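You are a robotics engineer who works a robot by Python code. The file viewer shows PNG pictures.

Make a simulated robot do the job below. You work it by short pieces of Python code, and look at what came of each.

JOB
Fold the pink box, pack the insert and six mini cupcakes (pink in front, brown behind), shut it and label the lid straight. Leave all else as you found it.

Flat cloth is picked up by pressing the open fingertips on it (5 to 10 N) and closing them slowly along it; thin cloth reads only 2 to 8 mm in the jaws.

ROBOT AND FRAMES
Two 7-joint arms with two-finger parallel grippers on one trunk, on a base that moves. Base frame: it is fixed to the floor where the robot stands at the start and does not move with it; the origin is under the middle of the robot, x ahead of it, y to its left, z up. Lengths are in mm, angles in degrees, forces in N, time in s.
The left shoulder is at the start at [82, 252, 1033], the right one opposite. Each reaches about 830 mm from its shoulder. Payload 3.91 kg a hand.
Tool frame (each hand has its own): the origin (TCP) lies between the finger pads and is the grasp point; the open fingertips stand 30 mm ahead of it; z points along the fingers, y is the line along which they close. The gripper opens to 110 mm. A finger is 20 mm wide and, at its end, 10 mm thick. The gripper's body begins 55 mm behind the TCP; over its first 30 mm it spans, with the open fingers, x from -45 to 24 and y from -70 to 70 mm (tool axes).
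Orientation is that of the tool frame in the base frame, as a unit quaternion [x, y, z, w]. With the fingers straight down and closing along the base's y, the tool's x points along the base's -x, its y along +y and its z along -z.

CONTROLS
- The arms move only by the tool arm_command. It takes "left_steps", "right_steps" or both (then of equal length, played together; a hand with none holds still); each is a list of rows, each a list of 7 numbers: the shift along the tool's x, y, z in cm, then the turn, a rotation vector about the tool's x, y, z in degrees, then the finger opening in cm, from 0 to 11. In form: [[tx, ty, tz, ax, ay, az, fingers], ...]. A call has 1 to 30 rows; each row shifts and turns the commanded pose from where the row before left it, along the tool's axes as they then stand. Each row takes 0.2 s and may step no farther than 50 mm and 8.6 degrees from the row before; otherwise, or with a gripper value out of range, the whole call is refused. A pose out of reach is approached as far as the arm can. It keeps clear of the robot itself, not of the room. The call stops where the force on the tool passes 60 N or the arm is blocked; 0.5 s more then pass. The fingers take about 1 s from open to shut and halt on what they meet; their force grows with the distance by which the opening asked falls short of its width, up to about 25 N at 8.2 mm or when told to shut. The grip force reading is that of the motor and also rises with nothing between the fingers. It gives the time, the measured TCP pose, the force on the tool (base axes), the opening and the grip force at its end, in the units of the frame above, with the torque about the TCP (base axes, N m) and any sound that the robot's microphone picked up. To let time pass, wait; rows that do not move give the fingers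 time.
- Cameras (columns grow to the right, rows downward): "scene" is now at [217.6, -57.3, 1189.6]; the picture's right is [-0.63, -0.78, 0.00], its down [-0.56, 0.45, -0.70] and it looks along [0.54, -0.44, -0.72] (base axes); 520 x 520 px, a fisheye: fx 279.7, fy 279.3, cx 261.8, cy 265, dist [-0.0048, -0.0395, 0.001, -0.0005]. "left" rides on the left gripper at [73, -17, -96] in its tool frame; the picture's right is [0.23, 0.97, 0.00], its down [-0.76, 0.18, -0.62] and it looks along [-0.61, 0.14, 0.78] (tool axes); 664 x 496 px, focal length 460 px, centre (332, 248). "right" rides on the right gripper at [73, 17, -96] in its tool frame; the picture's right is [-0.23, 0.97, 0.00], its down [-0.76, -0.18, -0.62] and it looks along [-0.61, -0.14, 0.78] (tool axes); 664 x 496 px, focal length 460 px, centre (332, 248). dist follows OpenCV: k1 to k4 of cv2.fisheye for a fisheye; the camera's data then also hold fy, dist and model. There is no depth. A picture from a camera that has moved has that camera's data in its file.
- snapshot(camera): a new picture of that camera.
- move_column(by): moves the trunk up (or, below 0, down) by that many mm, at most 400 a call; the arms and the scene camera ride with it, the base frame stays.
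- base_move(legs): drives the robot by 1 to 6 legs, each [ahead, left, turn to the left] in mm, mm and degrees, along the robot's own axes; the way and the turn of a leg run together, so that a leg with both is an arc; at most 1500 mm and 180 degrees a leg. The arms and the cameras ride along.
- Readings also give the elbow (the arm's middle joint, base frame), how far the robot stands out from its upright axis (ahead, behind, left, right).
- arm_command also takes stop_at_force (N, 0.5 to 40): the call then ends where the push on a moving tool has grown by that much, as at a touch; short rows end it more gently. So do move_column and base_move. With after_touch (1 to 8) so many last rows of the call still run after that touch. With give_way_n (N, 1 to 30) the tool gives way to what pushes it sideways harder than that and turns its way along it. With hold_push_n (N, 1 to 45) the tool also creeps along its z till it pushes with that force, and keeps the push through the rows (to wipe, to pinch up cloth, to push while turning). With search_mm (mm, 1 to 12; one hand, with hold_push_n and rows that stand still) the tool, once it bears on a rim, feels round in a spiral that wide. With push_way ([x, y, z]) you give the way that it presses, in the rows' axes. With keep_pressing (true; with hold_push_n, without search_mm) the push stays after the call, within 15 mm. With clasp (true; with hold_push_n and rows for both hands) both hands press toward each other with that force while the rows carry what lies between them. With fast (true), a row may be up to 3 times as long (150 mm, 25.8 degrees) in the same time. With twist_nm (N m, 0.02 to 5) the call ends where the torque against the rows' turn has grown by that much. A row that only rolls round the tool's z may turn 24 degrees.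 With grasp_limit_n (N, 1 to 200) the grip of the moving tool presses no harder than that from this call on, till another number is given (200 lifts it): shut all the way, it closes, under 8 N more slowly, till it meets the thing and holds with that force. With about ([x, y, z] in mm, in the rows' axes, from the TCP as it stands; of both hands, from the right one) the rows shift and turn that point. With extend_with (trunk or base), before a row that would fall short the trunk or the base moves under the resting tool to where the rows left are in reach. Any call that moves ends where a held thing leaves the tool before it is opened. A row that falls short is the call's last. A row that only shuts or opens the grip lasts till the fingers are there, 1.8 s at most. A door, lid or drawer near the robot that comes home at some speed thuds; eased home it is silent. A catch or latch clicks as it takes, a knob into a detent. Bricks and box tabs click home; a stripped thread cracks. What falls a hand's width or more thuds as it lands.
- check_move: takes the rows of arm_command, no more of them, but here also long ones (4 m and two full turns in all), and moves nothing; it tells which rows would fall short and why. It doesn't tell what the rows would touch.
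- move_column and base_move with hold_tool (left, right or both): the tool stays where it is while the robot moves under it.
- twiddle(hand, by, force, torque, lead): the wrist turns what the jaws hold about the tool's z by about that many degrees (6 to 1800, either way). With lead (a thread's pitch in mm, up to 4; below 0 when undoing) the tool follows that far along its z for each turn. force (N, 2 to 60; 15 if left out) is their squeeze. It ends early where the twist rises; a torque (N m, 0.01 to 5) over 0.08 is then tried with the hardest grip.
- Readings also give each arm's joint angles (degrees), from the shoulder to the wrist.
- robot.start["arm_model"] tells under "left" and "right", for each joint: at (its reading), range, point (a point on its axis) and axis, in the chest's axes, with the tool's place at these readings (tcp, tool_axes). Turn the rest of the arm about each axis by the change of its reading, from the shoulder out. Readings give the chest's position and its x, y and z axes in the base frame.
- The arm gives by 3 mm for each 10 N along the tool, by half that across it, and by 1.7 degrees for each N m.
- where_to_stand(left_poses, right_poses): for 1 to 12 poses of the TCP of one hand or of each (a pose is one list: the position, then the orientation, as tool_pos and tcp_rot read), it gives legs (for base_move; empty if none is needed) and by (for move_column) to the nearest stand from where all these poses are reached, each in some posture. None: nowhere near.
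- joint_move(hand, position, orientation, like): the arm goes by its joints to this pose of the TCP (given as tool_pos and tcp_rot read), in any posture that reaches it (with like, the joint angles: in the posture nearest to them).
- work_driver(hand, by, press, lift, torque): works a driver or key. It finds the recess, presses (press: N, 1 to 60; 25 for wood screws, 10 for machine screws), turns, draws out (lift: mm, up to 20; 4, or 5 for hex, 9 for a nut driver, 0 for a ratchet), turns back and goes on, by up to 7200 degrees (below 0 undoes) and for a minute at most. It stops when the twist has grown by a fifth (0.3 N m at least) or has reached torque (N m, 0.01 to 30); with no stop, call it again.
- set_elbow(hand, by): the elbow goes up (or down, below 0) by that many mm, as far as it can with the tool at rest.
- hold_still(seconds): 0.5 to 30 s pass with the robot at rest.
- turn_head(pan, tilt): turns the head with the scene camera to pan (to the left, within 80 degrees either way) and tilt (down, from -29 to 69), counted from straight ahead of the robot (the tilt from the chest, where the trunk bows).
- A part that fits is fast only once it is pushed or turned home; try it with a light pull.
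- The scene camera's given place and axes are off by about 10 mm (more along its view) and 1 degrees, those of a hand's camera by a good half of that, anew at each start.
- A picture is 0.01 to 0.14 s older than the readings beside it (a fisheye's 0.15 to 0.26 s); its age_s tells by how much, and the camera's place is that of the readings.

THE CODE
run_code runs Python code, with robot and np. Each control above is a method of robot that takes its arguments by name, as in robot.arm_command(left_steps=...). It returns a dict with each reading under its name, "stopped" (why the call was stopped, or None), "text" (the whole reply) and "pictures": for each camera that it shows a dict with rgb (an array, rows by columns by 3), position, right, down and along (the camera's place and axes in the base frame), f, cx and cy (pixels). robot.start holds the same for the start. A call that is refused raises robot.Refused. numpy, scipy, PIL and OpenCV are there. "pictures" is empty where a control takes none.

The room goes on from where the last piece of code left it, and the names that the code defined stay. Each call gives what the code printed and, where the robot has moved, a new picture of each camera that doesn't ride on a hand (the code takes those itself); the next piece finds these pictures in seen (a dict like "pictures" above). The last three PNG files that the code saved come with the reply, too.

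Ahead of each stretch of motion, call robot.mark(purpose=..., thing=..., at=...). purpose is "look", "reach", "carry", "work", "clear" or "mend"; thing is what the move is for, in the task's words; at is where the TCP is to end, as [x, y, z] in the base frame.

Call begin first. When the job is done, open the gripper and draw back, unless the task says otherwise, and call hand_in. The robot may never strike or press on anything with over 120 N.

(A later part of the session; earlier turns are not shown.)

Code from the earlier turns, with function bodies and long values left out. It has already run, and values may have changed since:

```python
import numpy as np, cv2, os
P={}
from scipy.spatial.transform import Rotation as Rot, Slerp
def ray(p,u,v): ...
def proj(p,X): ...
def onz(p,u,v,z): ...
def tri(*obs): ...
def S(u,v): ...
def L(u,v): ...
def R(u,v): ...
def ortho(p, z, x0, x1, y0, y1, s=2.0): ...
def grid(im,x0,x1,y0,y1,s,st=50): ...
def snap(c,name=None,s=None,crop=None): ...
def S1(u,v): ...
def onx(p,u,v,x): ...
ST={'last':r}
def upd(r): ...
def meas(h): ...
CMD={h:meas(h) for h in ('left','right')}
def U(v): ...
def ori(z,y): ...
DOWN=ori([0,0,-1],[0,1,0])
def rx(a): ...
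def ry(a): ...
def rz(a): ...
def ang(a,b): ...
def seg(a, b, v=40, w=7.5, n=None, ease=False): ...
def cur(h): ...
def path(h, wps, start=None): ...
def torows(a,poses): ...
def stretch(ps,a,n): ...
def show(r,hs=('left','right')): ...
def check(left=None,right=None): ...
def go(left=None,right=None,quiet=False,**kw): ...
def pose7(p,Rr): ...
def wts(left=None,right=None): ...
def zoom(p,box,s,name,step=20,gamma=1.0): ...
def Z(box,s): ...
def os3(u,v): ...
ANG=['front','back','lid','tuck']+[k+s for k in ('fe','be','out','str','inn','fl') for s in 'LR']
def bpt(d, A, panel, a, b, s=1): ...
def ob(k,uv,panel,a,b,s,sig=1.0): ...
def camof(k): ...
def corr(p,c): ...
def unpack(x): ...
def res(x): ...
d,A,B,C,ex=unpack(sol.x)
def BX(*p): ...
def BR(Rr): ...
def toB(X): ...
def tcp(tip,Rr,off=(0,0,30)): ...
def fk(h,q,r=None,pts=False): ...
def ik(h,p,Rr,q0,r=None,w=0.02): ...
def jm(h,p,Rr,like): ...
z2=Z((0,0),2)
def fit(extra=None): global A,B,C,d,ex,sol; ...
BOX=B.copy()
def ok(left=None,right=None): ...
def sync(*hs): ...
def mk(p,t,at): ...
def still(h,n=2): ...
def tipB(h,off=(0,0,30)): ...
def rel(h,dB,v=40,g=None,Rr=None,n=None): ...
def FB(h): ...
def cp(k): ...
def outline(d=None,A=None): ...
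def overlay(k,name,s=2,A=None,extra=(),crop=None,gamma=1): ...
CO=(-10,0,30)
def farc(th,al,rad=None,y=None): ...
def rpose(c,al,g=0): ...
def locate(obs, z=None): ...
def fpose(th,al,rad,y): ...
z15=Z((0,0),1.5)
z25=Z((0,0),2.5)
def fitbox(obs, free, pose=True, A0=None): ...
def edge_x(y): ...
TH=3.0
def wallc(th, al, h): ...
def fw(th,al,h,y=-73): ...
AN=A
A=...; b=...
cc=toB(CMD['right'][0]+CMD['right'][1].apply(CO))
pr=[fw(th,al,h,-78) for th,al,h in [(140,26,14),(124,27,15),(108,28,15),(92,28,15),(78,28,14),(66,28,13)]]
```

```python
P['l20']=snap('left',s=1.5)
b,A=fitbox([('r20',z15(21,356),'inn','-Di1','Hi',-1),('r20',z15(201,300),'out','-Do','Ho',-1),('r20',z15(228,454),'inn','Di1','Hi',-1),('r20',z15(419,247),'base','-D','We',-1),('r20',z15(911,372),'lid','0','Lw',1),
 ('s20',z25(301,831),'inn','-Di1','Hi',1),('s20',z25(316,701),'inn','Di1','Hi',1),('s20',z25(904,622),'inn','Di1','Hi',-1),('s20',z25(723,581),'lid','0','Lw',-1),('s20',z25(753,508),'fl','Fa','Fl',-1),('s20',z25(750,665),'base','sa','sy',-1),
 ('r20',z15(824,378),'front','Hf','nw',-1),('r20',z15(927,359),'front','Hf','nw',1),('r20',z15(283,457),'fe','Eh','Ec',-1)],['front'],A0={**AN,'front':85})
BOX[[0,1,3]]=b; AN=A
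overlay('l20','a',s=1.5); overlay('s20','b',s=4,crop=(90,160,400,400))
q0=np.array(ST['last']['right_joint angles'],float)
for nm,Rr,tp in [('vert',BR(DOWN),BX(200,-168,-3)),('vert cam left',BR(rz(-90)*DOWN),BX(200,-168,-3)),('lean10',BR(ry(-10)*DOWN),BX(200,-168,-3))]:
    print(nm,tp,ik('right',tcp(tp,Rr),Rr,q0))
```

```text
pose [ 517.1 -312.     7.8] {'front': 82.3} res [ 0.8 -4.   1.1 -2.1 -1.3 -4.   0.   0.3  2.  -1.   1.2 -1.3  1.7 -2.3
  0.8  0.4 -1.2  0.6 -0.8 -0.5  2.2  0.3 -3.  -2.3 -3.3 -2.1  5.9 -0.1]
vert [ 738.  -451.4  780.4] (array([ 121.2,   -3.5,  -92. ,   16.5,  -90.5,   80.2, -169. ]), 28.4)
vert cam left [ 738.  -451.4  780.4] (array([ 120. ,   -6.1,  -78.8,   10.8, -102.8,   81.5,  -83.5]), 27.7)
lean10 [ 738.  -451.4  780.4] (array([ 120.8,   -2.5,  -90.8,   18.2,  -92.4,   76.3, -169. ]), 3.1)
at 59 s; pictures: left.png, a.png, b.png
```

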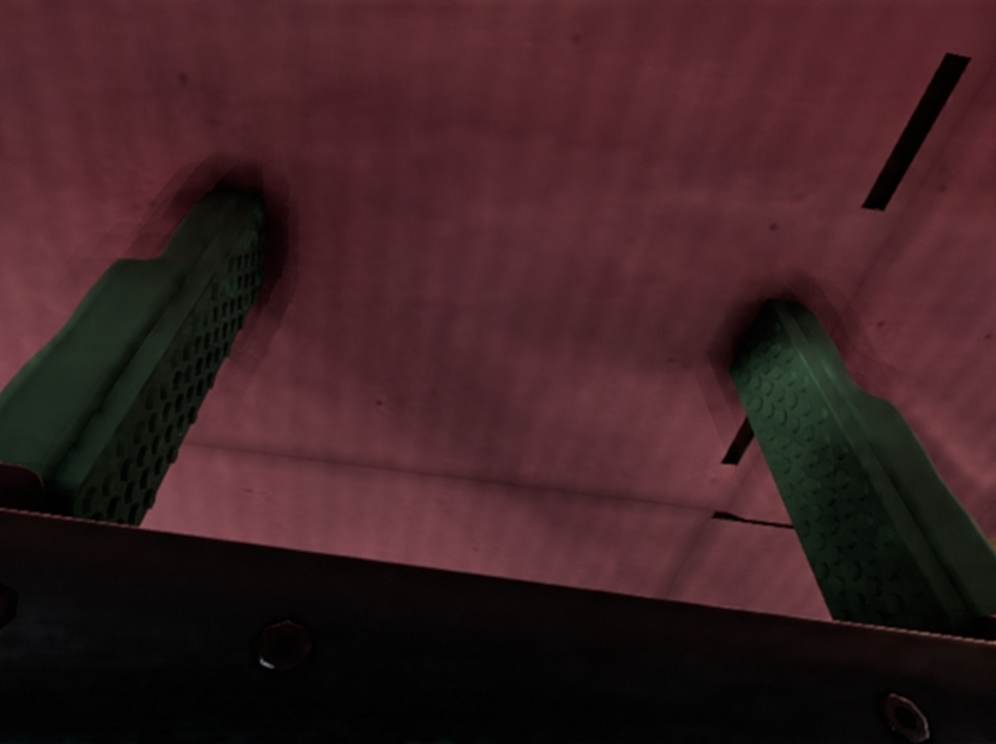

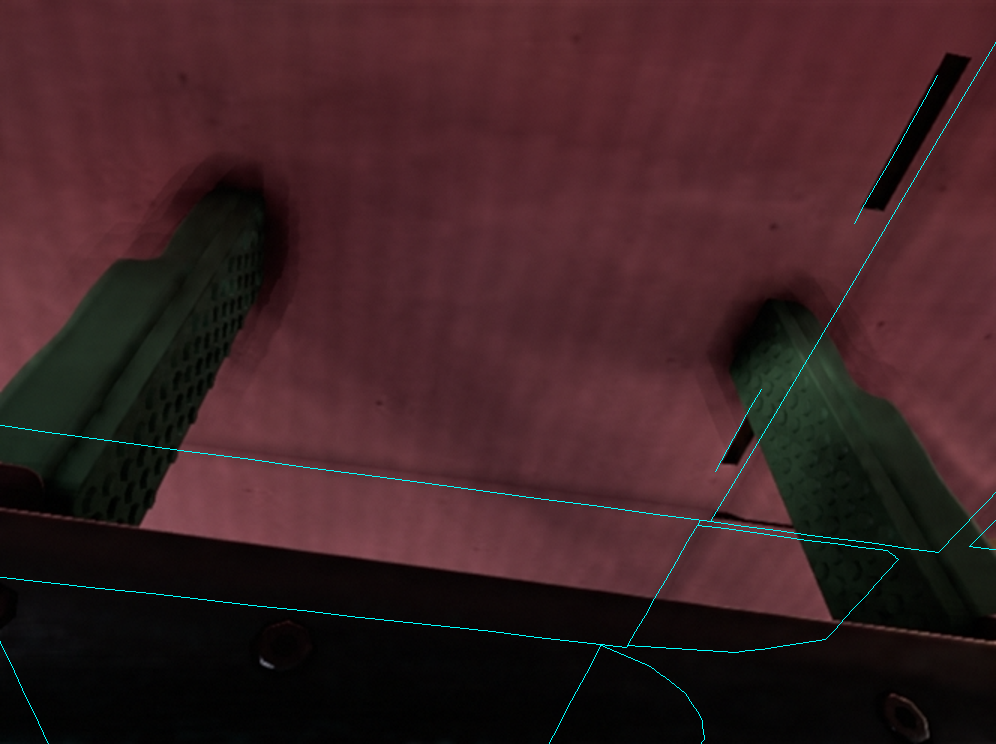

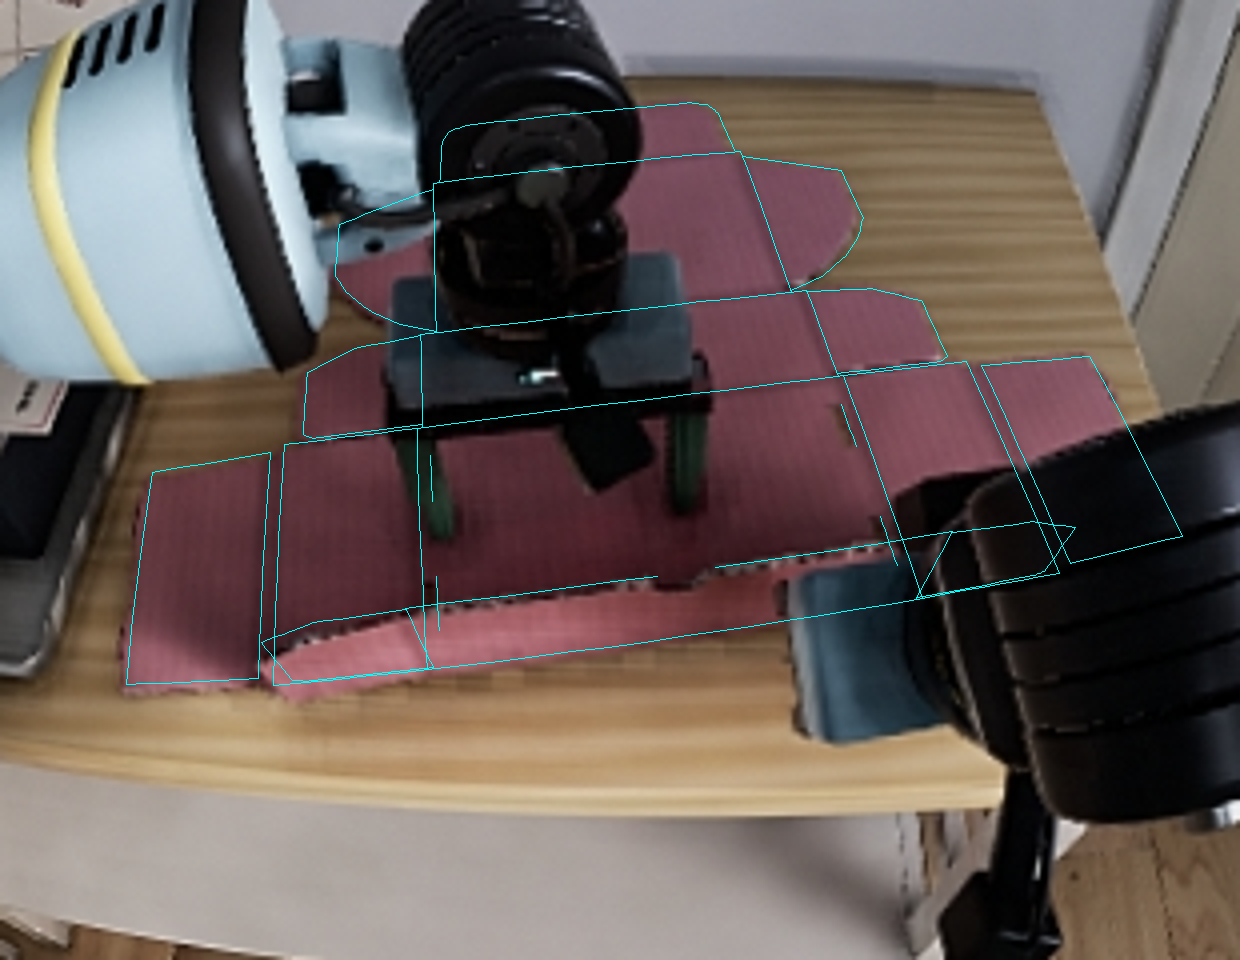

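```python
for uv,pn,a,b_,s in [((515,484),'front','Hf','We',-1),((1083,368),'front','Hf','nw',-1),((1226,337),'front','Hf','nw',1),((312,776),'out','-Do','Ho',-1),((243,610),'fe','Ee','E',-1),((331,536),'fe','Eh','Ec',-1)]: ob('r7',z2(*uv),pn,a,b_,s,1.2)
for uv,pn,a,b_,s in [((532,472),'front','Hf','We',-1),((1045,371),'front','Hf','nw',-1),((1176,343),'front','Hf','nw',1),((340,747),'out','-Do','Ho',-1),((280,595),'fe','Ee','E',-1),((93,805),'inn','-Di1','Hi',-1)]: ob('r6',z2(*uv),pn,a,b_,s,1.2)
for uv,pn,a,b_,s in [((945,80),'base','-sa+sl','sy',1),((815,291),'base','sa-sl','sy',1),((731,446),'base','D','We',1)]: ob('l6',z15(*uv),pn,a,b_,s,1.2)
for uv,pn,a,b_,s in [((574,358),'front','Hf','We',-1),((976,271),'front','Hf','nw',-1),((1073,248),'front','Hf','nw',1),((407,604),'out','-Do','Ho',-1),((369,463),'fe','Ee','E',-1),((198,660),'inn','-Di1','Hi',-1)]: ob('r5',z2(*uv),pn,a,b_,s,1.0)
fit(lambda d,A,B,C,ex: np.r_[[A[k]/0.1 for k in ANG],(B[2]-783.0)/0.2])
CAL={k:v.copy() for k,v in C.items()}; DIM=dict(d); BOX[2]=783.0
b,A=fitbox([('r20',z15(21,356),'inn','-Di1','Hi',-1),('r20',z15(201,300),'out','-Do','Ho',-1),('r20',z15(228,454),'inn','Di1','Hi',-1),
 ('s20',z25(301,831),'inn','-Di1','Hi',1),('s20',z25(316,701),'inn','Di1','Hi',1),('s20',z25(904,622),'inn','Di1','Hi',-1),('s20',z25(723,581),'lid','0','Lw',-1),('s20',z25(753,508),'fl','Fa','Fl',-1),('s20',z25(750,665),'base','sa','sy',-1),
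 ('l20',z15(873,209),'base','-sa+sl','sy',1),('l20',z15(958,56),'base','-sa-sl','sy',1),('l20',z15(729,463),'base','sa+sl','sy',1),
 ('r20',z15(824,378),'front','Hf','nw',-1),('r20',z15(927,359),'front','Hf','nw',1),('r20',z15(283,457),'fe','Eh','Ec',-1)],['front'],A0={**AN,'front':85})
BOX[[0,1,3]]=b; AN=A; AN['feR']=0
# hand point cloud in the tool frame
def boxpts(x0,x1,y0,y1,z0,z1,st=8):
    g=[np.linspace(a,b,max(2,int(np.ceil((b-a)/st))+1)) for a,b in((x0,x1),(y0,y1),(z0,z1))]
    X=np.stack(np.meshgrid(*g,indexing='ij'),-1).reshape(-1,3)
    m=(X[:,0]==x0)|(X[:,0]==x1)|(X[:,1]==y0)|(X[:,1]==y1)|(X[:,2]==z0)|(X[:,2]==z1); return X[m]
def handpts(h,g):
    parts={}
    f=np.vstack([boxpts(-10,10,g/2,g/2+10,8,30,4),boxpts(-10,10,g/2,g/2+15,-42,8,5)])
    parts['fing']=np.vstack([f,f*[1,-1,1]])
    k=boxpts(-13,13,g/2,g/2+18,-55,-42,6)
    cyl=np.array([[46*np.cos(t),46*np.sin(t),z] for t in np.linspace(0,2*np.pi,30) for z in np.arange(-150,-100,8)])
    u=np.random.RandomState(0).randn(500,3);sph=u/np.linalg.norm(u,axis=1)[:,None]*66+[0,0,-190]
    parts['body']=np.vstack([k,k*[1,-1,1],boxpts(-45,24,-70,70,-112,-55),cyl,sph])
    s=1 if h=='left' else -1
    M=np.array([[0.23*s,0.97,0],[-0.76,0.18*s,-0.62],[-0.61,0.14*s,0.78]])
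    parts['cam']=np.vstack([boxpts(-22,22,-22,22,-28,2)@M+[73,-17*s,-96],boxpts(40,85,-8-10*s,8-10*s,-150,-125)])
    return parts
def panelpts(A=None):
    A=A or AN;d=DIM;out={}
    def gridp(a0,a1,b0,b1,st=4): return [(a,b) for a in np.linspace(a0,a1,int((a1-a0)/st)+2) for b in np.linspace(b0,b1,int((b1-b0)/st)+2)]
    for s,n in((1,'L'),(-1,'R')):
        for pn,G in [('front',gridp(0,d['Hf'],0,d['We'])),('back',gridp(0,d['Hb'],0,d['We'])),('lid',gridp(0,d['Ld'],0,d['Lw'],6)),('tuck',gridp(0,60,0,92,6)),
                     ('fe',[(a,b) for a,b in gridp(2,64,0,d['E']) if a<=np.interp(b,[0,d['Ec'],d['E']],[64,d['Eh'],d['Ee']])]),('be',[(a,b) for a,b in gridp(2,64,0,d['E']) if a<=np.interp(b,[0,d['Ec'],d['E']],[64,d['Eh'],d['Ee']])]),
                     ('fl',[(a,b) for a,b in gridp(0,127,0,d['Fl']) if b<=np.interp(a,[1,10,25,42,58,105,127],[0,20,38,51,58.4,58.4,0])]),('out',gridp(-d['Do'],d['Do'],0,d['Ho'])),('inn',gridp(-62,62,0,d['Hi']+3))]:
            out[pn+n]=np.array([bpt(d,A,pn,a,b,s) for a,b in G])
    return out
from scipy.spatial import cKDTree
def hw(h,ps): return {k:toB(ps[1].apply(v)+ps[0]) for k,v in handpts(h,ps[2]).items()}
def clear(h,ps,A=None,lim=12,PP=None):
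    PP=PP or panelpts(A);H=hw(h,ps);o={}
    for k,v in H.items():
        T=cKDTree(v)
        for n,q in PP.items():
            dd=T.query(q)[0].min()
            if dd<lim:o[k+'-'+n]=round(float(dd))
    o['zmin']={k:round(float(v[:,2].min())) for k,v in H.items()}
    return o
def hh(pl,pr):
    a=np.vstack(list(hw('left',pl).values()));b=np.vstack(list(hw('right',pr).values()));return round(float(cKDTree(a).query(b)[0].min()))
print(tipB('left'))
```

```text
{'D': 67.4, 'We': 105.2, 'Ws': 108.1, 'Hf': 65.8, 'Hb': 67.0, 'Ho': 68.3, 'T': 7.1, 'Hi': 64.8, 'Do': 67.3, 'Di0': 63.7, 'Di1': 60.6, 'sa': 35.1, 'sl': 13.7, 'sy': 101.9, 'sw': 2.0, 'E': 61.7, 'Ec': 36.7, 'Ee': 48.6, 'Eh': 62.0, 'Lw': 96.9, 'Ld': 130.8, 'Fl': 57.8, 'Fa': 101.2, 'Fb': 55.4, 'nw': 10.9}
{'front': (-0.1, 0.1), 'back': (-0.0, 0.1), 'lid': (-0.0, 0.1), 'tuck': (0.0, 0.1), 'feL': (-0.0, 0.1), 'feR': (-0.0, 0.1), 'beL': (-0.0, 0.1), 'beR': (0.0, 0.1), 'outL': (-0.0, 0.1), 'outR': (0.0, 0.1), 'strL': (-0.0, 0.1), 'strR': (0.0, 0.1), 'innL': (-0.0, 0.1), 'innR': (0.0, 0.1), 'flL': (-0.0, 0.1), 'flR': (0.0, 0.1)}
[ 548.8 -308.8  783.1   -1.9] [0.4 0.3 0.2 0.1] {'scene': array([ -1.2,  -4.5, -17.1,   0.2,   0.6,  -0.7]), 'left': array([-3.2, -2.6,  3.2,  0.2, -0.2, -0.1]), 'right': array([-3.6, -1.7, -4.2,  0. ,  0.1,  0.5])} [-0.5  1.4 -0. ]
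right ('base', 'D', 'We', -1) [0.3 2.1]
left ('base', '-D', 'We', 1) [2.1 0.5]
l3 ('lid', 'Ld', 'Lw', 1) [-0.1  2.2]
scene ('inn', 'Di1', 'Hi', -1) [ 2.1 -0.2]
scene ('base', '-D', 'We', 1) [ 2.3 -1.3]
l4 ('base', '-sa+sl', 'sy', 1) [-0.6 -3.9]
l4 ('back', 'Hb', 'We', 1) [-3.4  2.7]
l4 ('be', 'Eh', 'Ec', 1) [-3.4  0. ]
r4 ('inn', '-Di1', 'Hi', -1) [ 2.4 -0.1]
r7 ('front', 'Hf', 'nw', -1) [ 2.3 -0. ]
r7 ('front', 'Hf', 'nw', 1) [4.6 0.7]
r6 ('inn', '-Di1', 'Hi', -1) [ 2.2 -1.7]
l6 ('base', 'D', 'We', 1) [2.2 2.8]
1.040104865806871
pose [ 514.2 -311.2    8.3] {'front': 83.7} res [ 0.9 -3.2  0.8 -2.3  0.4 -3.4  0.6  0.9  0.5 -0.6  0.4  0.2 -2.2  0.3
 -1.8 -0.2  1.7  0.7 -1.3 -1.3 -1.4 -0.6 -0.9  0.7  0.2 -1.6 -0.  -1.7
  7.1  3. ]
[ 9.2 40.2 -0.1]
at 59 s; pictures: none, as the robot has not moved
```

```python
def unpress(h):
    p,Rr=meas(h); F=np.array(ST['last'][h+'_wrist_force']); z=Rr.apply([0,0,1]); CMD[h]=(p-z*(F@z)*0.36,Rr)
def oriZX(z,x):
    z=U(z);x=np.asarray(x,float);x=U(x-z*(x@z)); return Rot.from_matrix(np.column_stack([x,np.cross(z,x),z]))
def T(tip,Rb,g,v=40,off=(0,0,30)):
    Rr=BR(Rb); return (tcp(BX(tip),Rr,off),Rr,g,v)
t=np.radians(AN['front']); e=np.array([-np.cos(t),0,np.sin(t)]); nn=np.array([np.sin(t),0,np.cos(t)])
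Rp=oriZX(-e,[0,1,0]); w0=np.array([-67.4,-72,0])-1.5*nn
unpress('left'); sync('right')
pl=path('left',[T((9,40,18),DOWN,100,15),T((22,80,45),DOWN,100,10)]); pl+= [pl[-1]]*6
pr=path('right',[T((-92,-76,78),ry(-18)*rz(-35)*DOWN,14),T(w0+80*e,Rp,30),T(w0+32*e,Rp,26,20)])
n=max(len(pl),len(pr)); a_=stretch(pl,cur('left'),n); b_=stretch(pr,cur('right'),n)
print([hh(u,v) for u,v in zip(a_,b_)]); PP=panelpts()
for v in b_: print(clear('right',v,PP=PP,lim=8))
print(ok(pl,pr))
```

```text
[12, 8, 12, 16, 19, 24, 34, 45, 32, 20, 17, 16, 16, 7, 3, 1]
{'zmin': {'fing': 45, 'body': 108, 'cam': 108}}
{'zmin': {'fing': 52, 'body': 116, 'cam': 120}}
{'zmin': {'fing': 59, 'body': 123, 'cam': 133}}
{'zmin': {'fing': 65, 'body': 131, 'cam': 146}}
{'zmin': {'fing': 72, 'body': 139, 'cam': 160}}
{'zmin': {'fing': 73, 'body': 139, 'cam': 164}}
{'zmin': {'fing': 73, 'body': 140, 'cam': 168}}
{'zmin': {'fing': 73, 'body': 141, 'cam': 172}}
{'zmin': {'fing': 74, 'body': 142, 'cam': 176}}
{'zmin': {'fing': 74, 'body': 143, 'cam': 179}}
{'zmin': {'fing': 75, 'body': 145, 'cam': 183}}
{'zmin': {'fing': 76, 'body': 146, 'cam': 186}}
{'zmin': {'fing': 77, 'body': 147, 'cam': 189}}
{'zmin': {'fing': 61, 'body': 131, 'cam': 174}}
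{'zmin': {'fing': 45, 'body': 116, 'cam': 158}}
{'zmin': {'fing': 29, 'body': 100, 'cam': 142}}
True
at 59 s; pictures: scene
```

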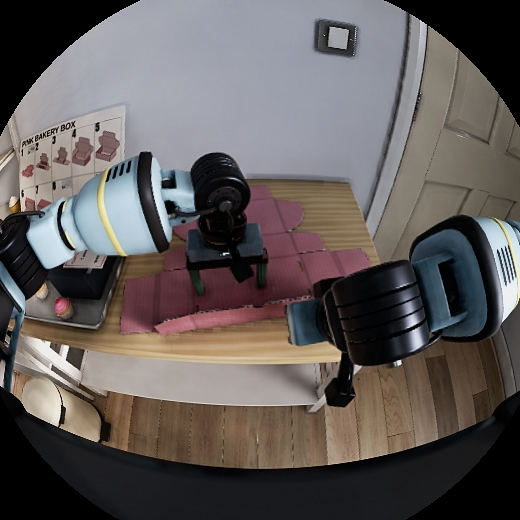

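```python
pl=path('left',[T((11,42,18),DOWN,100,15),T((22,112,42),DOWN,100,9)]); pl+= [pl[-1]]*5
pr=path('right',[T((-92,-80,78),ry(-18)*rz(-35)*DOWN,14),T(w0+[0,-6,0]+80*e,Rp,30),T(w0+[0,-6,0]+32*e,Rp,26,20)])
n=max(len(pl),len(pr)); a_=stretch(pl,cur('left'),n); b_=stretch(pr,cur('right'),n)
print([hh(u,v) for u,v in zip(a_,b_)])
if ok(pl,pr):
    mk("reach","pink box: front wall, to slide the blank",pr[-1][0])
    r=go(pl,pr); print(tipB('left'),tipB('right'),toB(tcp(pr[-1][0],pr[-1][1],(0,0,-30))))
    P['r21']=snap('right',s=1.5)
```

```text
[12, 11, 20, 26, 31, 38, 50, 51, 45, 44, 46, 47, 48, 39, 33, 34]
t 63.7 stopped: None
  left [ 522.8 -195.   851.4] z [-0.01, 0.0, -1.0] y [-0.14, 0.99, 0.0] F [-0.3, 0.4, 0.5] w 101.0 gf 0.2
  right [ 450.  -398.4  844. ] z [0.1, 0.01, -0.99] y [0.98, 0.14, 0.1] F [-1.2, 1.0, 0.3] w 25.8 gf 0.0
  > left joints allow a turn about the tool's z of: [70.0, -270.0]
  > right joints allow a turn about the tool's z of: [190.0, -150.0]
[ 25.  113.8  38.4] [-73.1 -77.2  31.2] [-72.4 -78.   31.6]
at 64 s; pictures: scene, right.png
```

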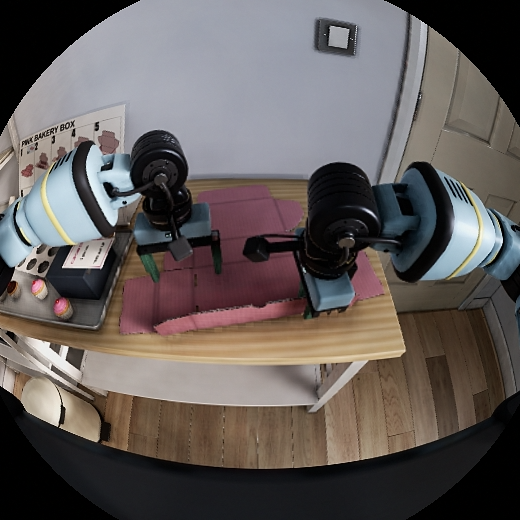

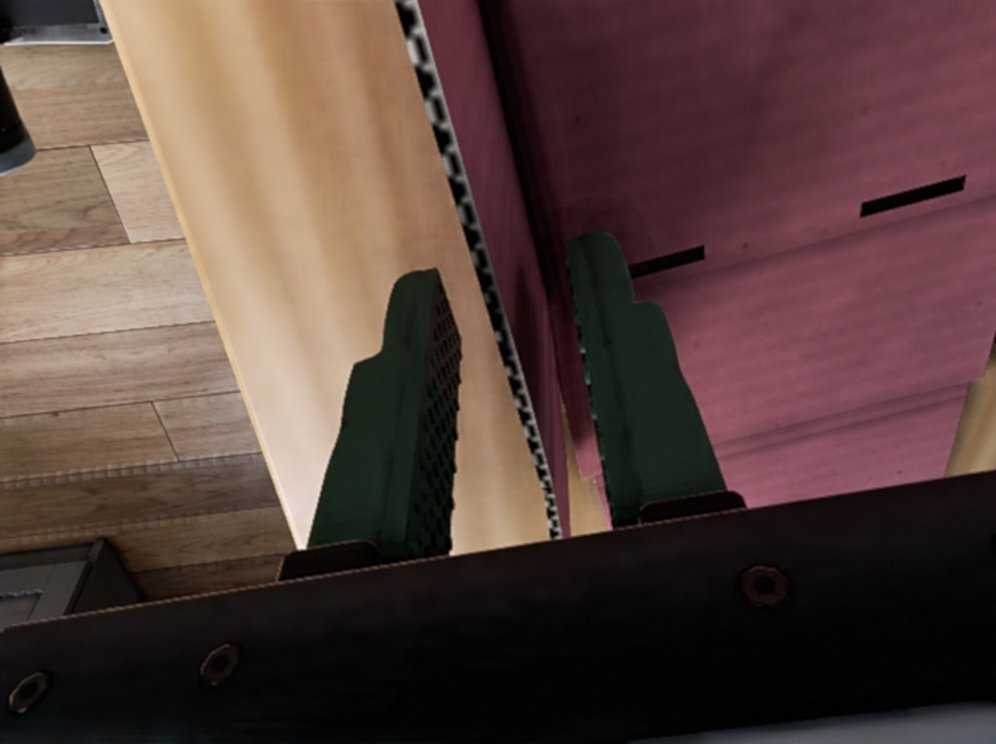

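```python
def grip(h,g,**kw):
    a=cur(h); return go(**{h:[(a[0],a[1],g)]},**kw)
def carry_pose(ps,old,new):
    dR=rz(new[3]-old[3]); return (dR.apply(ps[0]-old[:3])+new[:3],dR*ps[1],ps[2])
NEW=np.array([492,-447,783.,-2.0])
sync('left')
pr=path('right',[carry_pose(cur('right'),BOX,NEW)[:2]+(0,20)])
lt=carry_pose(T((10,112,40),ry(-12)*DOWN,100),BOX,NEW)
pl=path('left',[lt+(20,)])
if ok(pl,pr):
    mk("carry","pink box blank: slide to the table's right edge",pr[-1][0])
    r=grip('right',0,quiet=True); print(r['right_gripper_width'],r['right_wrist_force'])
    pr=[(p,Q,0) for p,Q,g in pr]
    r=go(pl,pr); BOX[:]=NEW
    P['r22']=snap('right',s=1.5); P['l22']=snap('left',s=1.5); P['s22']=snap('scene')
    overlay('s22','scene',s=4,crop=(170,160,480,400)); overlay('l22','left',s=1.5); overlay('r22','right',s=1.5)
```

```text
2.6 [0.6, -0.2, 1.2]
t 66.5 stopped: None
  left [ 498.8 -336.   852.9] z [0.21, -0.01, -0.98] y [0.03, 1.0, 0.0] F [0.4, 0.1, -0.3] w 101.0 gf 0.1
  right [ 413.7 -522.1  844.9] z [0.11, -0.01, -0.99] y [0.99, -0.04, 0.11] F [-0.2, -0.2, -0.4] w 2.7 gf 25.2
  > left joints allow a turn about the tool's z of: [80.0, -270.0]
  > right joints allow a turn about the tool's z of: [180.0, -150.0]
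at 66 s; pictures: scene, scene.png, left.png, right.png
```

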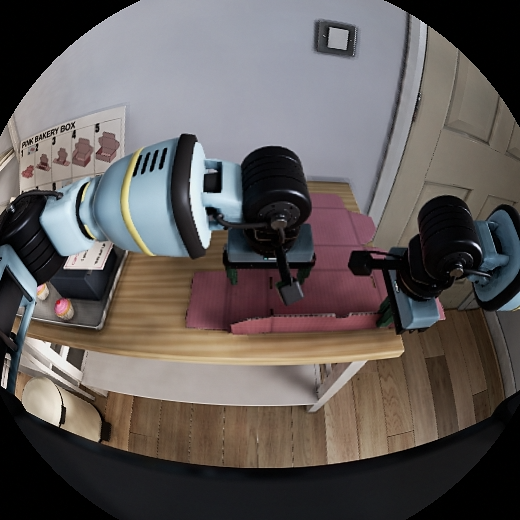

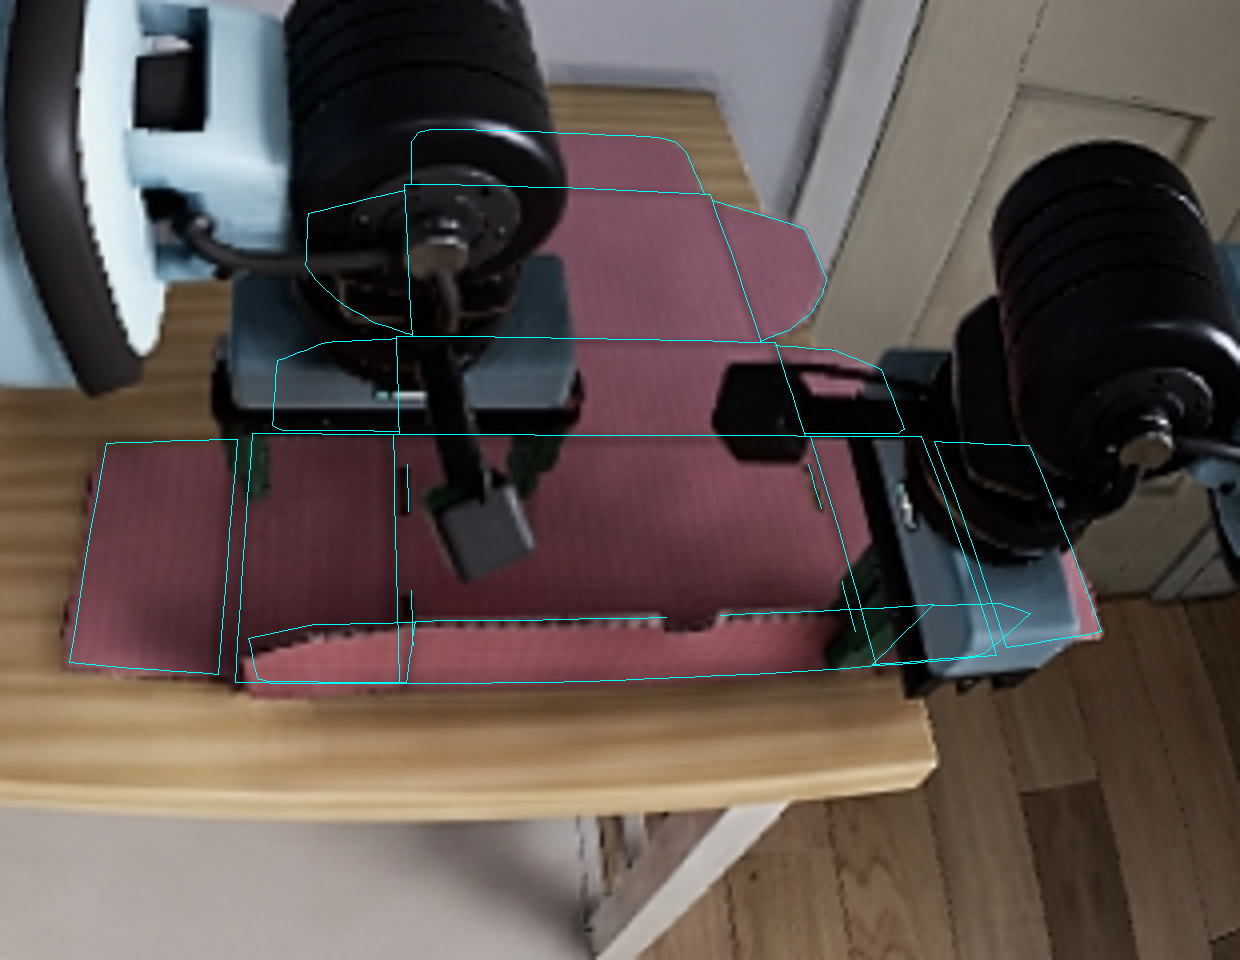

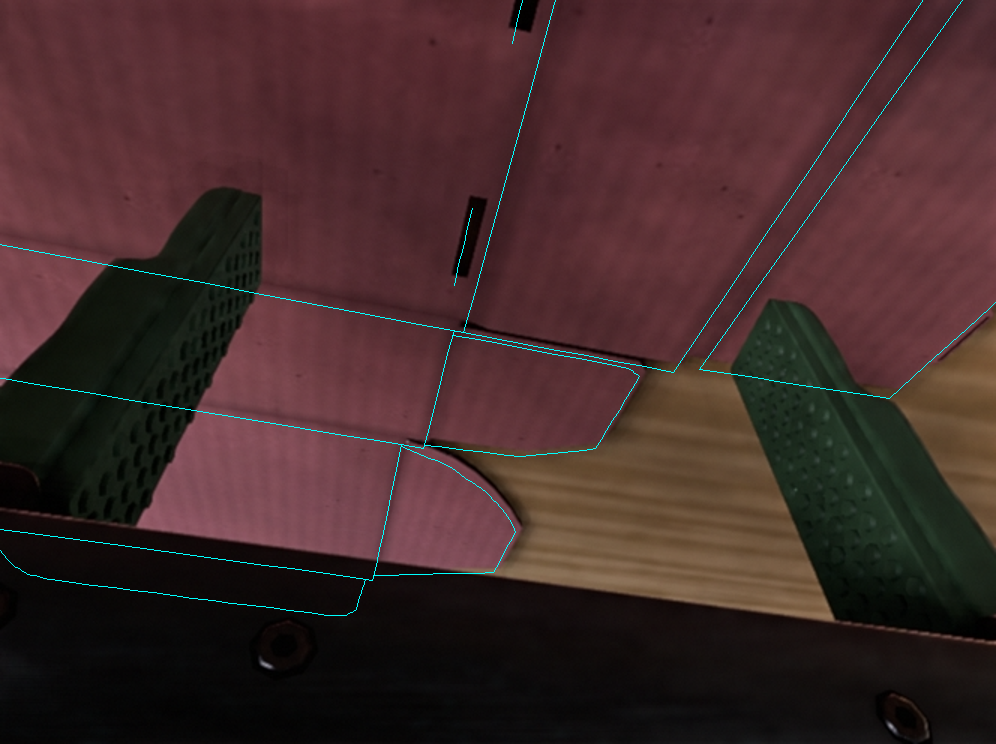

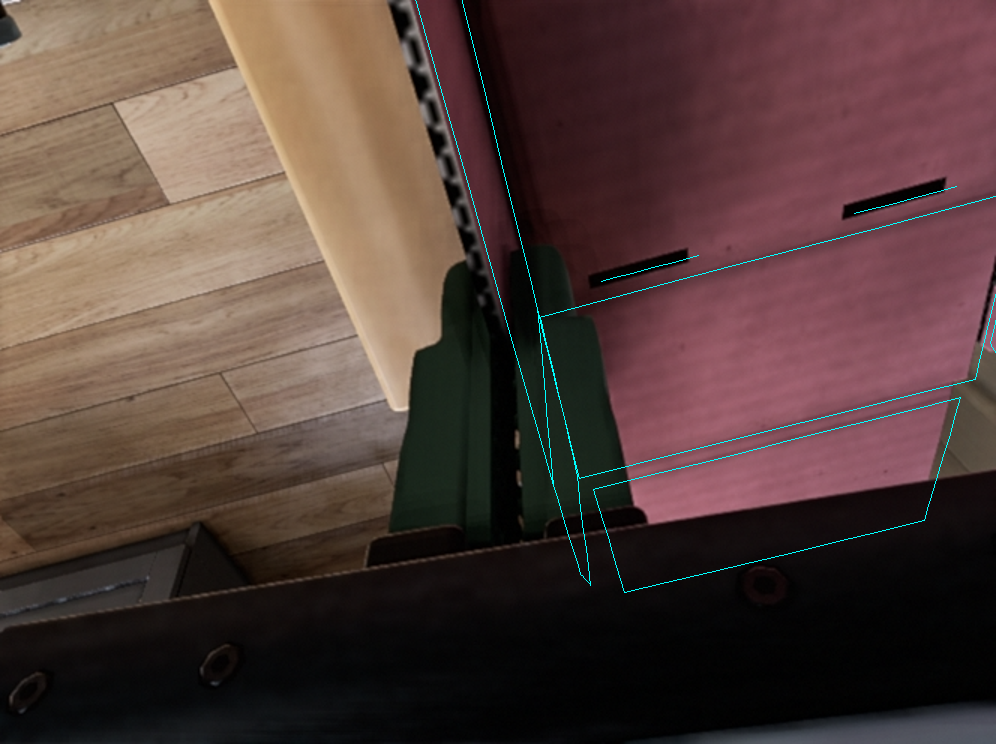

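```python
b,A=fitbox([('l22',z15(520,31),'base','-sa+sl','sy',1),('l22',z15(478,197),'base','sa-sl','sy',1),('l22',z15(461,276),'base','sa+sl','sy',1),('l22',z15(408,439),'lid','0','Lw',1),
 ('r22',z15(590,282),'base','-sa-sl','sy',-1),('r22',z15(688,256),'base','-sa+sl','sy',-1),('r22',z15(843,212),'base','sa-sl','sy',-1),('r22',z15(946,184),'base','sa+sl','sy',-1)],[])
BOX[[0,1,3]]=b
print('table edge',toB(onz(cp('r22'),*z15(407,410),780)),toB(onz(cp('r22'),*z15(945,455),780)))
def side(psi,phi,s=1):
    p,f=np.radians([psi,phi]); return oriZX([np.sin(p)*np.cos(f),s*np.cos(p)*np.cos(f),-np.sin(f)],[0,0,1])
def lidpose(th,rho,y,psi,phi):
    # closed fingertips touch the outer face of the back wall / lid
    t=np.radians(th); e=np.array([np.cos(t),0,np.sin(t)]); n=np.array([-np.sin(t),0,np.cos(t)]); Rb=side(psi,phi)
    sup=max(n@Rb.apply([a,b_,0]) for a in(-10,10) for b_ in(-8,8))
    return T(np.array([67.4,y,0])+rho*e-(TH+sup)*n,Rb,0)
HL=T((6,42,0),ry(-29)*DOWN,100,off=(10,0,30))
wait=T((212,-143,-13),side(22,10),0,15,off=(10,0,30))
app=[T(w0+[0,-6,0]+78*e,Rp,24,25),T((30,-150,95),side(12,58),0),T((170,-195,50),side(20,24),0),T((200,-185,-10),side(22,10),0,30),wait]
sw=[(None,T((212,-141,12),side(22,8),0,15,off=(10,0,30))),(None,T((210,-132,42),side(22,4),0,20,off=(10,0,30)))]
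for th,rho,y,psi,phi in [(24,150,-95,20,0),(34,145,-80,17,0),(46,135,-78,12,0),(60,122,-78,6,3),(75,108,-78,-2,8),(90,92,-78,-8,14),(104,76,-78,-12,20),(117,63,-78,-14,24),(128,60,-78,-14,26),(138,58,-78,-14,28),(148,58,-78,-14,30)]:
    sw.append((th,lidpose(th,rho,y,psi,phi)))
q=np.array(ST['last']['right_joint angles'],float)
for th,w in [(0,x) for x in app]+sw:
    q,er=ik('right',w[0],w[1],q)
    A_={**AN,'back':th or 0}
    print(th,q.round(),er,clear('right',w,A_) if th is not None else '',hh(HL,w),clear('left',HL,A_) if th and th>90 else '')
print(ik('left',HL[0],HL[1],np.array(ST['last']['left_joint angles'],float)))
```

```text
pose [ 488.8 -445.8   -1.9] {} res [ 0.8 -2.1  1.   0.9 -0.5  0.8 -1.   0.8  0.1 -0.3 -0.2 -0.5  0.9  0.7
  0.2  1. ]
table edge [-111.1 -131.5   -3. ] [  68.  -216.4   -3. ]
0 [123.  52. -80. 130. -91.  96. -13.] 0.0 {'zmin': {'fing': 75, 'body': 146, 'cam': 187}} 2 
0 [112.  65. -70. 102. -71.  76. -44.] 0.0 {'zmin': {'fing': 90, 'body': 143, 'cam': 233}} 112 
0 [ 95.  48. -53.  55. -49.  72. -81.] 0.0 {'zmin': {'fing': 41, 'body': 43, 'cam': 150}} 218 
0 [  95.   31.  -47.   19.  -42.   83. -104.] 0.1 {'zmin': {'fing': -20, 'body': -40, 'cam': 56}} 229 
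0 [  93.   27.  -47.   21.  -42.   78. -104.] 0.0 {'fing-flR': 10, 'zmin': {'fing': -33, 'body': -52, 'cam': 43}} 198 
None [  91.   31.  -46.   31.  -41.   75. -100.] 0.0  198 
None [ 89.  33. -44.  39. -38.  72. -97.] 0.0  189 
24 [ 89.  31. -43.  42. -37.  70. -97.] 0.0 {'fing-lidR': 2, 'fing-flR': 1, 'body-beR': 3, 'body-flR': 7, 'zmin': {'fing': 37, 'body': -19, 'cam': 87}} 162 
34 [ 88.  33. -44.  49. -37.  69. -93.] 0.0 {'fing-lidR': 1, 'fing-flR': 0, 'body-beR': 1, 'body-flR': 2, 'zmin': {'fing': 58, 'body': 2, 'cam': 108}} 146 
46 [ 88.  36. -44.  54. -36.  72. -90.] 0.0 {'fing-lidR': 1, 'fing-flR': 0, 'body-beR': 3, 'body-flR': 1, 'zmin': {'fing': 76, 'body': 21, 'cam': 126}} 139 
60 [ 88.  39. -45.  60. -37.  75. -87.] 0.0 {'fing-lidR': 1, 'fing-flR': 1, 'body-flR': 2, 'zmin': {'fing': 88, 'body': 44, 'cam': 146}} 128 
75 [ 91.  41. -48.  63. -39.  82. -85.] 0.0 {'fing-lidR': 2, 'fing-flR': 0, 'body-flR': 2, 'zmin': {'fing': 91, 'body': 66, 'cam': 162}} 99 
90 [ 92.  44. -50.  68. -42.  85. -84.] 0.0 {'fing-lidR': 2, 'fing-flR': 1, 'body-flR': 3, 'zmin': {'fing': 82, 'body': 69, 'cam': 168}} 74 
104 [ 92.  45. -53.  71. -46.  87. -83.] 0.0 {'fing-backR': 3, 'fing-lidR': 3, 'fing-flR': 3, 'body-flR': 3, 'zmin': {'fing': 67, 'body': 63, 'cam': 167}} 63 {'fing-outL': 6, 'zmin': {'fing': 0, 'body': 62, 'cam': 56}}
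117 [ 93.  46. -54.  73. -48.  88. -84.] 0.0 {'fing-backR': 2, 'fing-lidR': 4, 'fing-beR': 6, 'fing-flR': 7, 'body-flR': 4, 'zmin': {'fing': 53, 'body': 56, 'cam': 162}} 63 {'fing-outL': 6, 'body-lidL': 3, 'body-tuckL': 2, 'body-flL': 3, 'body-lidR': 3, 'body-tuckR': 3, 'zmin': {'fing': 0, 'body': 62, 'cam': 56}}
128 [ 92.  47. -55.  76. -50.  86. -83.] 0.0 {'fing-backR': 2, 'fing-lidR': 6, 'fing-beR': 8, 'fing-flR': 9, 'body-flR': 9, 'zmin': {'fing': 47, 'body': 53, 'cam': 160}} 63 {'fing-outL': 6, 'body-lidL': 2, 'body-tuckL': 2, 'body-flL': 1, 'body-lidR': 1, 'body-tuckR': 1, 'zmin': {'fing': 0, 'body': 62, 'cam': 56}}
138 [ 91.  49. -55.  79. -51.  85. -82.] 0.0 {'fing-backR': 2, 'fing-lidR': 7, 'fing-beR': 9, 'fing-flR': 10, 'zmin': {'fing': 40, 'body': 49, 'cam': 157}} 58 {'fing-backL': 12, 'fing-lidL': 0, 'fing-flL': 0, 'fing-outL': 6, 'fing-backR': 12, 'fing-lidR': 0, 'body-lidL': 1, 'body-tuckL': 1, 'body-flL': 1, 'body-lidR': 2, 'body-tuckR': 1, 'cam-tuckL': 11, 'zmin': {'fing': 0, 'body': 62, 'cam': 56}}
148 [ 91.  50. -56.  82. -52.  83. -81.] 0.0 {'fing-backR': 3, 'fing-lidR': 7, 'fing-beR': 11, 'fing-flR': 10, 'zmin': {'fing': 34, 'body': 46, 'cam': 155}} 54 {'fing-backL': 2, 'fing-lidL': 2, 'fing-beL': 3, 'fing-flL': 0, 'fing-outL': 6, 'fing-backR': 2, 'fing-lidR': 2, 'body-lidL': 1, 'body-tuckL': 7, 'body-flL': 1, 'body-lidR': 1, 'cam-lidL': 2, 'cam-tuckL': 1, 'cam-lidR': 7, 'cam-tuckR': 6, 'zmin': {'fing': 0, 'body': 62, 'cam': 56}}
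(array([ 120.6,    0.1,  -96.3,   96.2, -122.6,   88.3,  -80.9]), 0.0)
at 66 s; pictures: none, as the robot has not moved
```

```python
HL=T((-3,36,0),ry(-30)*DOWN,100,off=(10,0,30))
for th in (115,120,125): print(th,clear('left',HL,{**AN,'back':th},lim=14))
SW=[(24,150,-130,19,0),(34,146,-124,15,0),(46,138,-114,10,0),(60,126,-102,4,2),(75,110,-93,-2,7),(90,92,-88,-8,13),(104,76,-87,-12,19),(118,62,-86,-14,24),(128,60,-86,-14,26),(138,58,-86,-14,28),(148,58,-86,-14,30)]
for s_ in SW: print(s_[0],clear('right',lidpose(*s_),{**AN,'back':s_[0]},lim=9))
w0=np.array([-67.4,-72,0])-1.5*nn
sync('right'); a=cur('right')
up=(a[0]-a[1].apply([0,0,46]),a[1],24)
pr=[(a[0],a[1],22)]*2+path('right',[up+(24,)]+app[1:],start=(a[0],a[1],22))
n=len(pr); sync('left')
hl=T((-3,36,7),ry(-30)*DOWN,100,off=(10,0,30))
pl=still('left',7)+seg(cur('left'),T((-3,40,26),ry(-30)*DOWN,100,off=(10,0,30))[:3],n=7)+seg(T((-3,40,26),ry(-30)*DOWN,100,off=(10,0,30))[:3],hl[:3],n=3); pl+=[pl[-1]]*(n-len(pl))
print(n,[hh(u,v) for u,v in zip(pl,pr)]); PP=panelpts()
print([clear('right',v,PP=PP,lim=8) for v in pr[3::2]])
print([clear('left',v,PP=PP,lim=8) for v in pl[7:17:2]])
print(ok(pl,pr))
```

```text
115 {'fing-outL': 12, 'body-tuckL': 8, 'zmin': {'fing': 0, 'body': 61, 'cam': 54}}
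120 {'fing-outL': 12, 'body-lidL': 5, 'body-tuckL': 2, 'body-flL': 6, 'body-lidR': 6, 'body-tuckR': 2, 'zmin': {'fing': 0, 'body': 61, 'cam': 54}}
125 {'fing-outL': 12, 'body-lidL': 1, 'body-tuckL': 2, 'body-flL': 2, 'body-lidR': 0, 'body-tuckR': 3, 'zmin': {'fing': 0, 'body': 61, 'cam': 54}}
24 {'fing-flR': 1, 'zmin': {'fing': 37, 'body': -19, 'cam': 87}}
34 {'fing-flR': 1, 'zmin': {'fing': 59, 'body': 3, 'cam': 109}}
46 {'fing-flR': 1, 'zmin': {'fing': 78, 'body': 23, 'cam': 128}}
60 {'fing-lidR': 5, 'fing-flR': 0, 'zmin': {'fing': 92, 'body': 44, 'cam': 147}}
75 {'fing-lidR': 2, 'fing-flR': 0, 'body-flR': 9, 'zmin': {'fing': 93, 'body': 64, 'cam': 161}}
90 {'fing-lidR': 2, 'fing-flR': 1, 'body-flR': 7, 'zmin': {'fing': 82, 'body': 67, 'cam': 166}}
104 {'fing-backR': 3, 'fing-lidR': 2, 'fing-flR': 3, 'zmin': {'fing': 67, 'body': 62, 'cam': 165}}
118 {'fing-backR': 2, 'fing-lidR': 5, 'fing-beR': 6, 'fing-flR': 7, 'zmin': {'fing': 52, 'body': 54, 'cam': 161}}
128 {'fing-backR': 2, 'fing-lidR': 6, 'fing-beR': 7, 'fing-flR': 7, 'zmin': {'fing': 47, 'body': 53, 'cam': 160}}
138 {'fing-backR': 2, 'fing-lidR': 7, 'fing-beR': 8, 'fing-flR': 8, 'zmin': {'fing': 40, 'body': 49, 'cam': 157}}
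148 {'fing-backR': 3, 'fing-lidR': 6, 'fing-beR': 8, 'fing-flR': 7, 'zmin': {'fing': 34, 'body': 46, 'cam': 155}}
20 [16, 16, 24, 30, 47, 73, 106, 136, 160, 165, 175, 191, 207, 220, 224, 227, 228, 217, 207, 197]
[{'zmin': {'fing': 75, 'body': 146, 'cam': 188}}, {'zmin': {'fing': 80, 'body': 149, 'cam': 212}}, {'zmin': {'fing': 86, 'body': 146, 'cam': 228}}, {'zmin': {'fing': 79, 'body': 123, 'cam': 224}}, {'zmin': {'fing': 59, 'body': 83, 'cam': 191}}, {'zmin': {'fing': 41, 'body': 43, 'cam': 150}}, {'zmin': {'fing': 0, 'body': -12, 'cam': 88}}, {'zmin': {'fing': -24, 'body': -44, 'cam': 52}}, {'zmin': {'fing': -33, 'body': -52, 'cam': 43}}]
[{'zmin': {'fing': 36, 'body': 105, 'cam': 123}}, {'zmin': {'fing': 33, 'body': 99, 'cam': 109}}, {'zmin': {'fing': 29, 'body': 93, 'cam': 95}}, {'zmin': {'fing': 26, 'body': 87, 'cam': 80}}, {'zmin': {'fing': 13, 'body': 74, 'cam': 68}}]
True
at 66 s; pictures: scene
```

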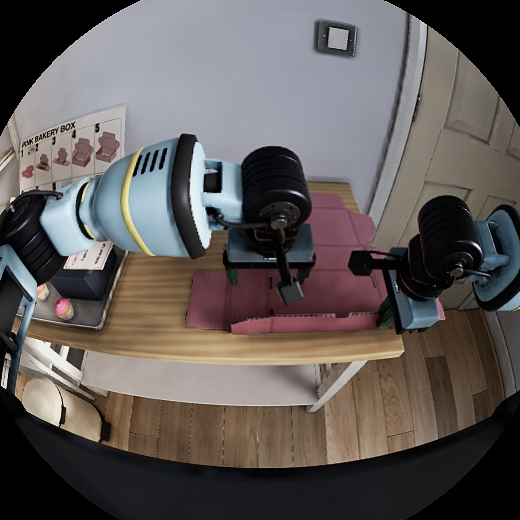

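```python
def way(h,d): return [float(x) for x in CMD[h][1].inv().apply(rz(BOX[3]).apply(d))]
def press(h,F,n=3):
    sync(h); r=go(**{h:still(h,n)},hold_push_n=F,keep_pressing=True,push_way=way(h,[0,0,-1]),quiet=True); print('press',h,tipB(h),FB(h),r['stopped']); return r
mk("reach","pink box: under the lid's flap",pr[-1][0])
r=go(pl,pr); print(tipB('right',(10,0,30)),tipB('left',(10,0,30)))
mk("work","pink box: hold the base down",HL[0])
r=press('left',26)
P['r23']=snap('right',s=1.5); P['s23']=snap('scene')
overlay('r23','right',s=1.5)
```

```text
t 71.2 stopped: None
  left [ 479.  -407.1  821. ] z [0.5, -0.02, -0.87] y [0.03, 1.0, -0.0] F [0.5, 0.4, 0.0] w 101.0 gf 0.1
  right [ 683.2 -623.7  763.8] z [0.39, 0.9, -0.17] y [0.92, -0.4, -0.0] F [-0.1, 1.4, -0.3] w 0.2 gf 19.4
  > left joints allow a turn about the tool's z of: [100.0, -280.0]
  > right joints allow a turn about the tool's z of: [280.0, -70.0]
[ 211.6 -142.4  -14.6] [-4.7 38.3  7. ]
press left [ 4.  36.7  4.4] [-0.8  2.6 22.5] None
at 72 s; pictures: scene, scene.png, right.png
```

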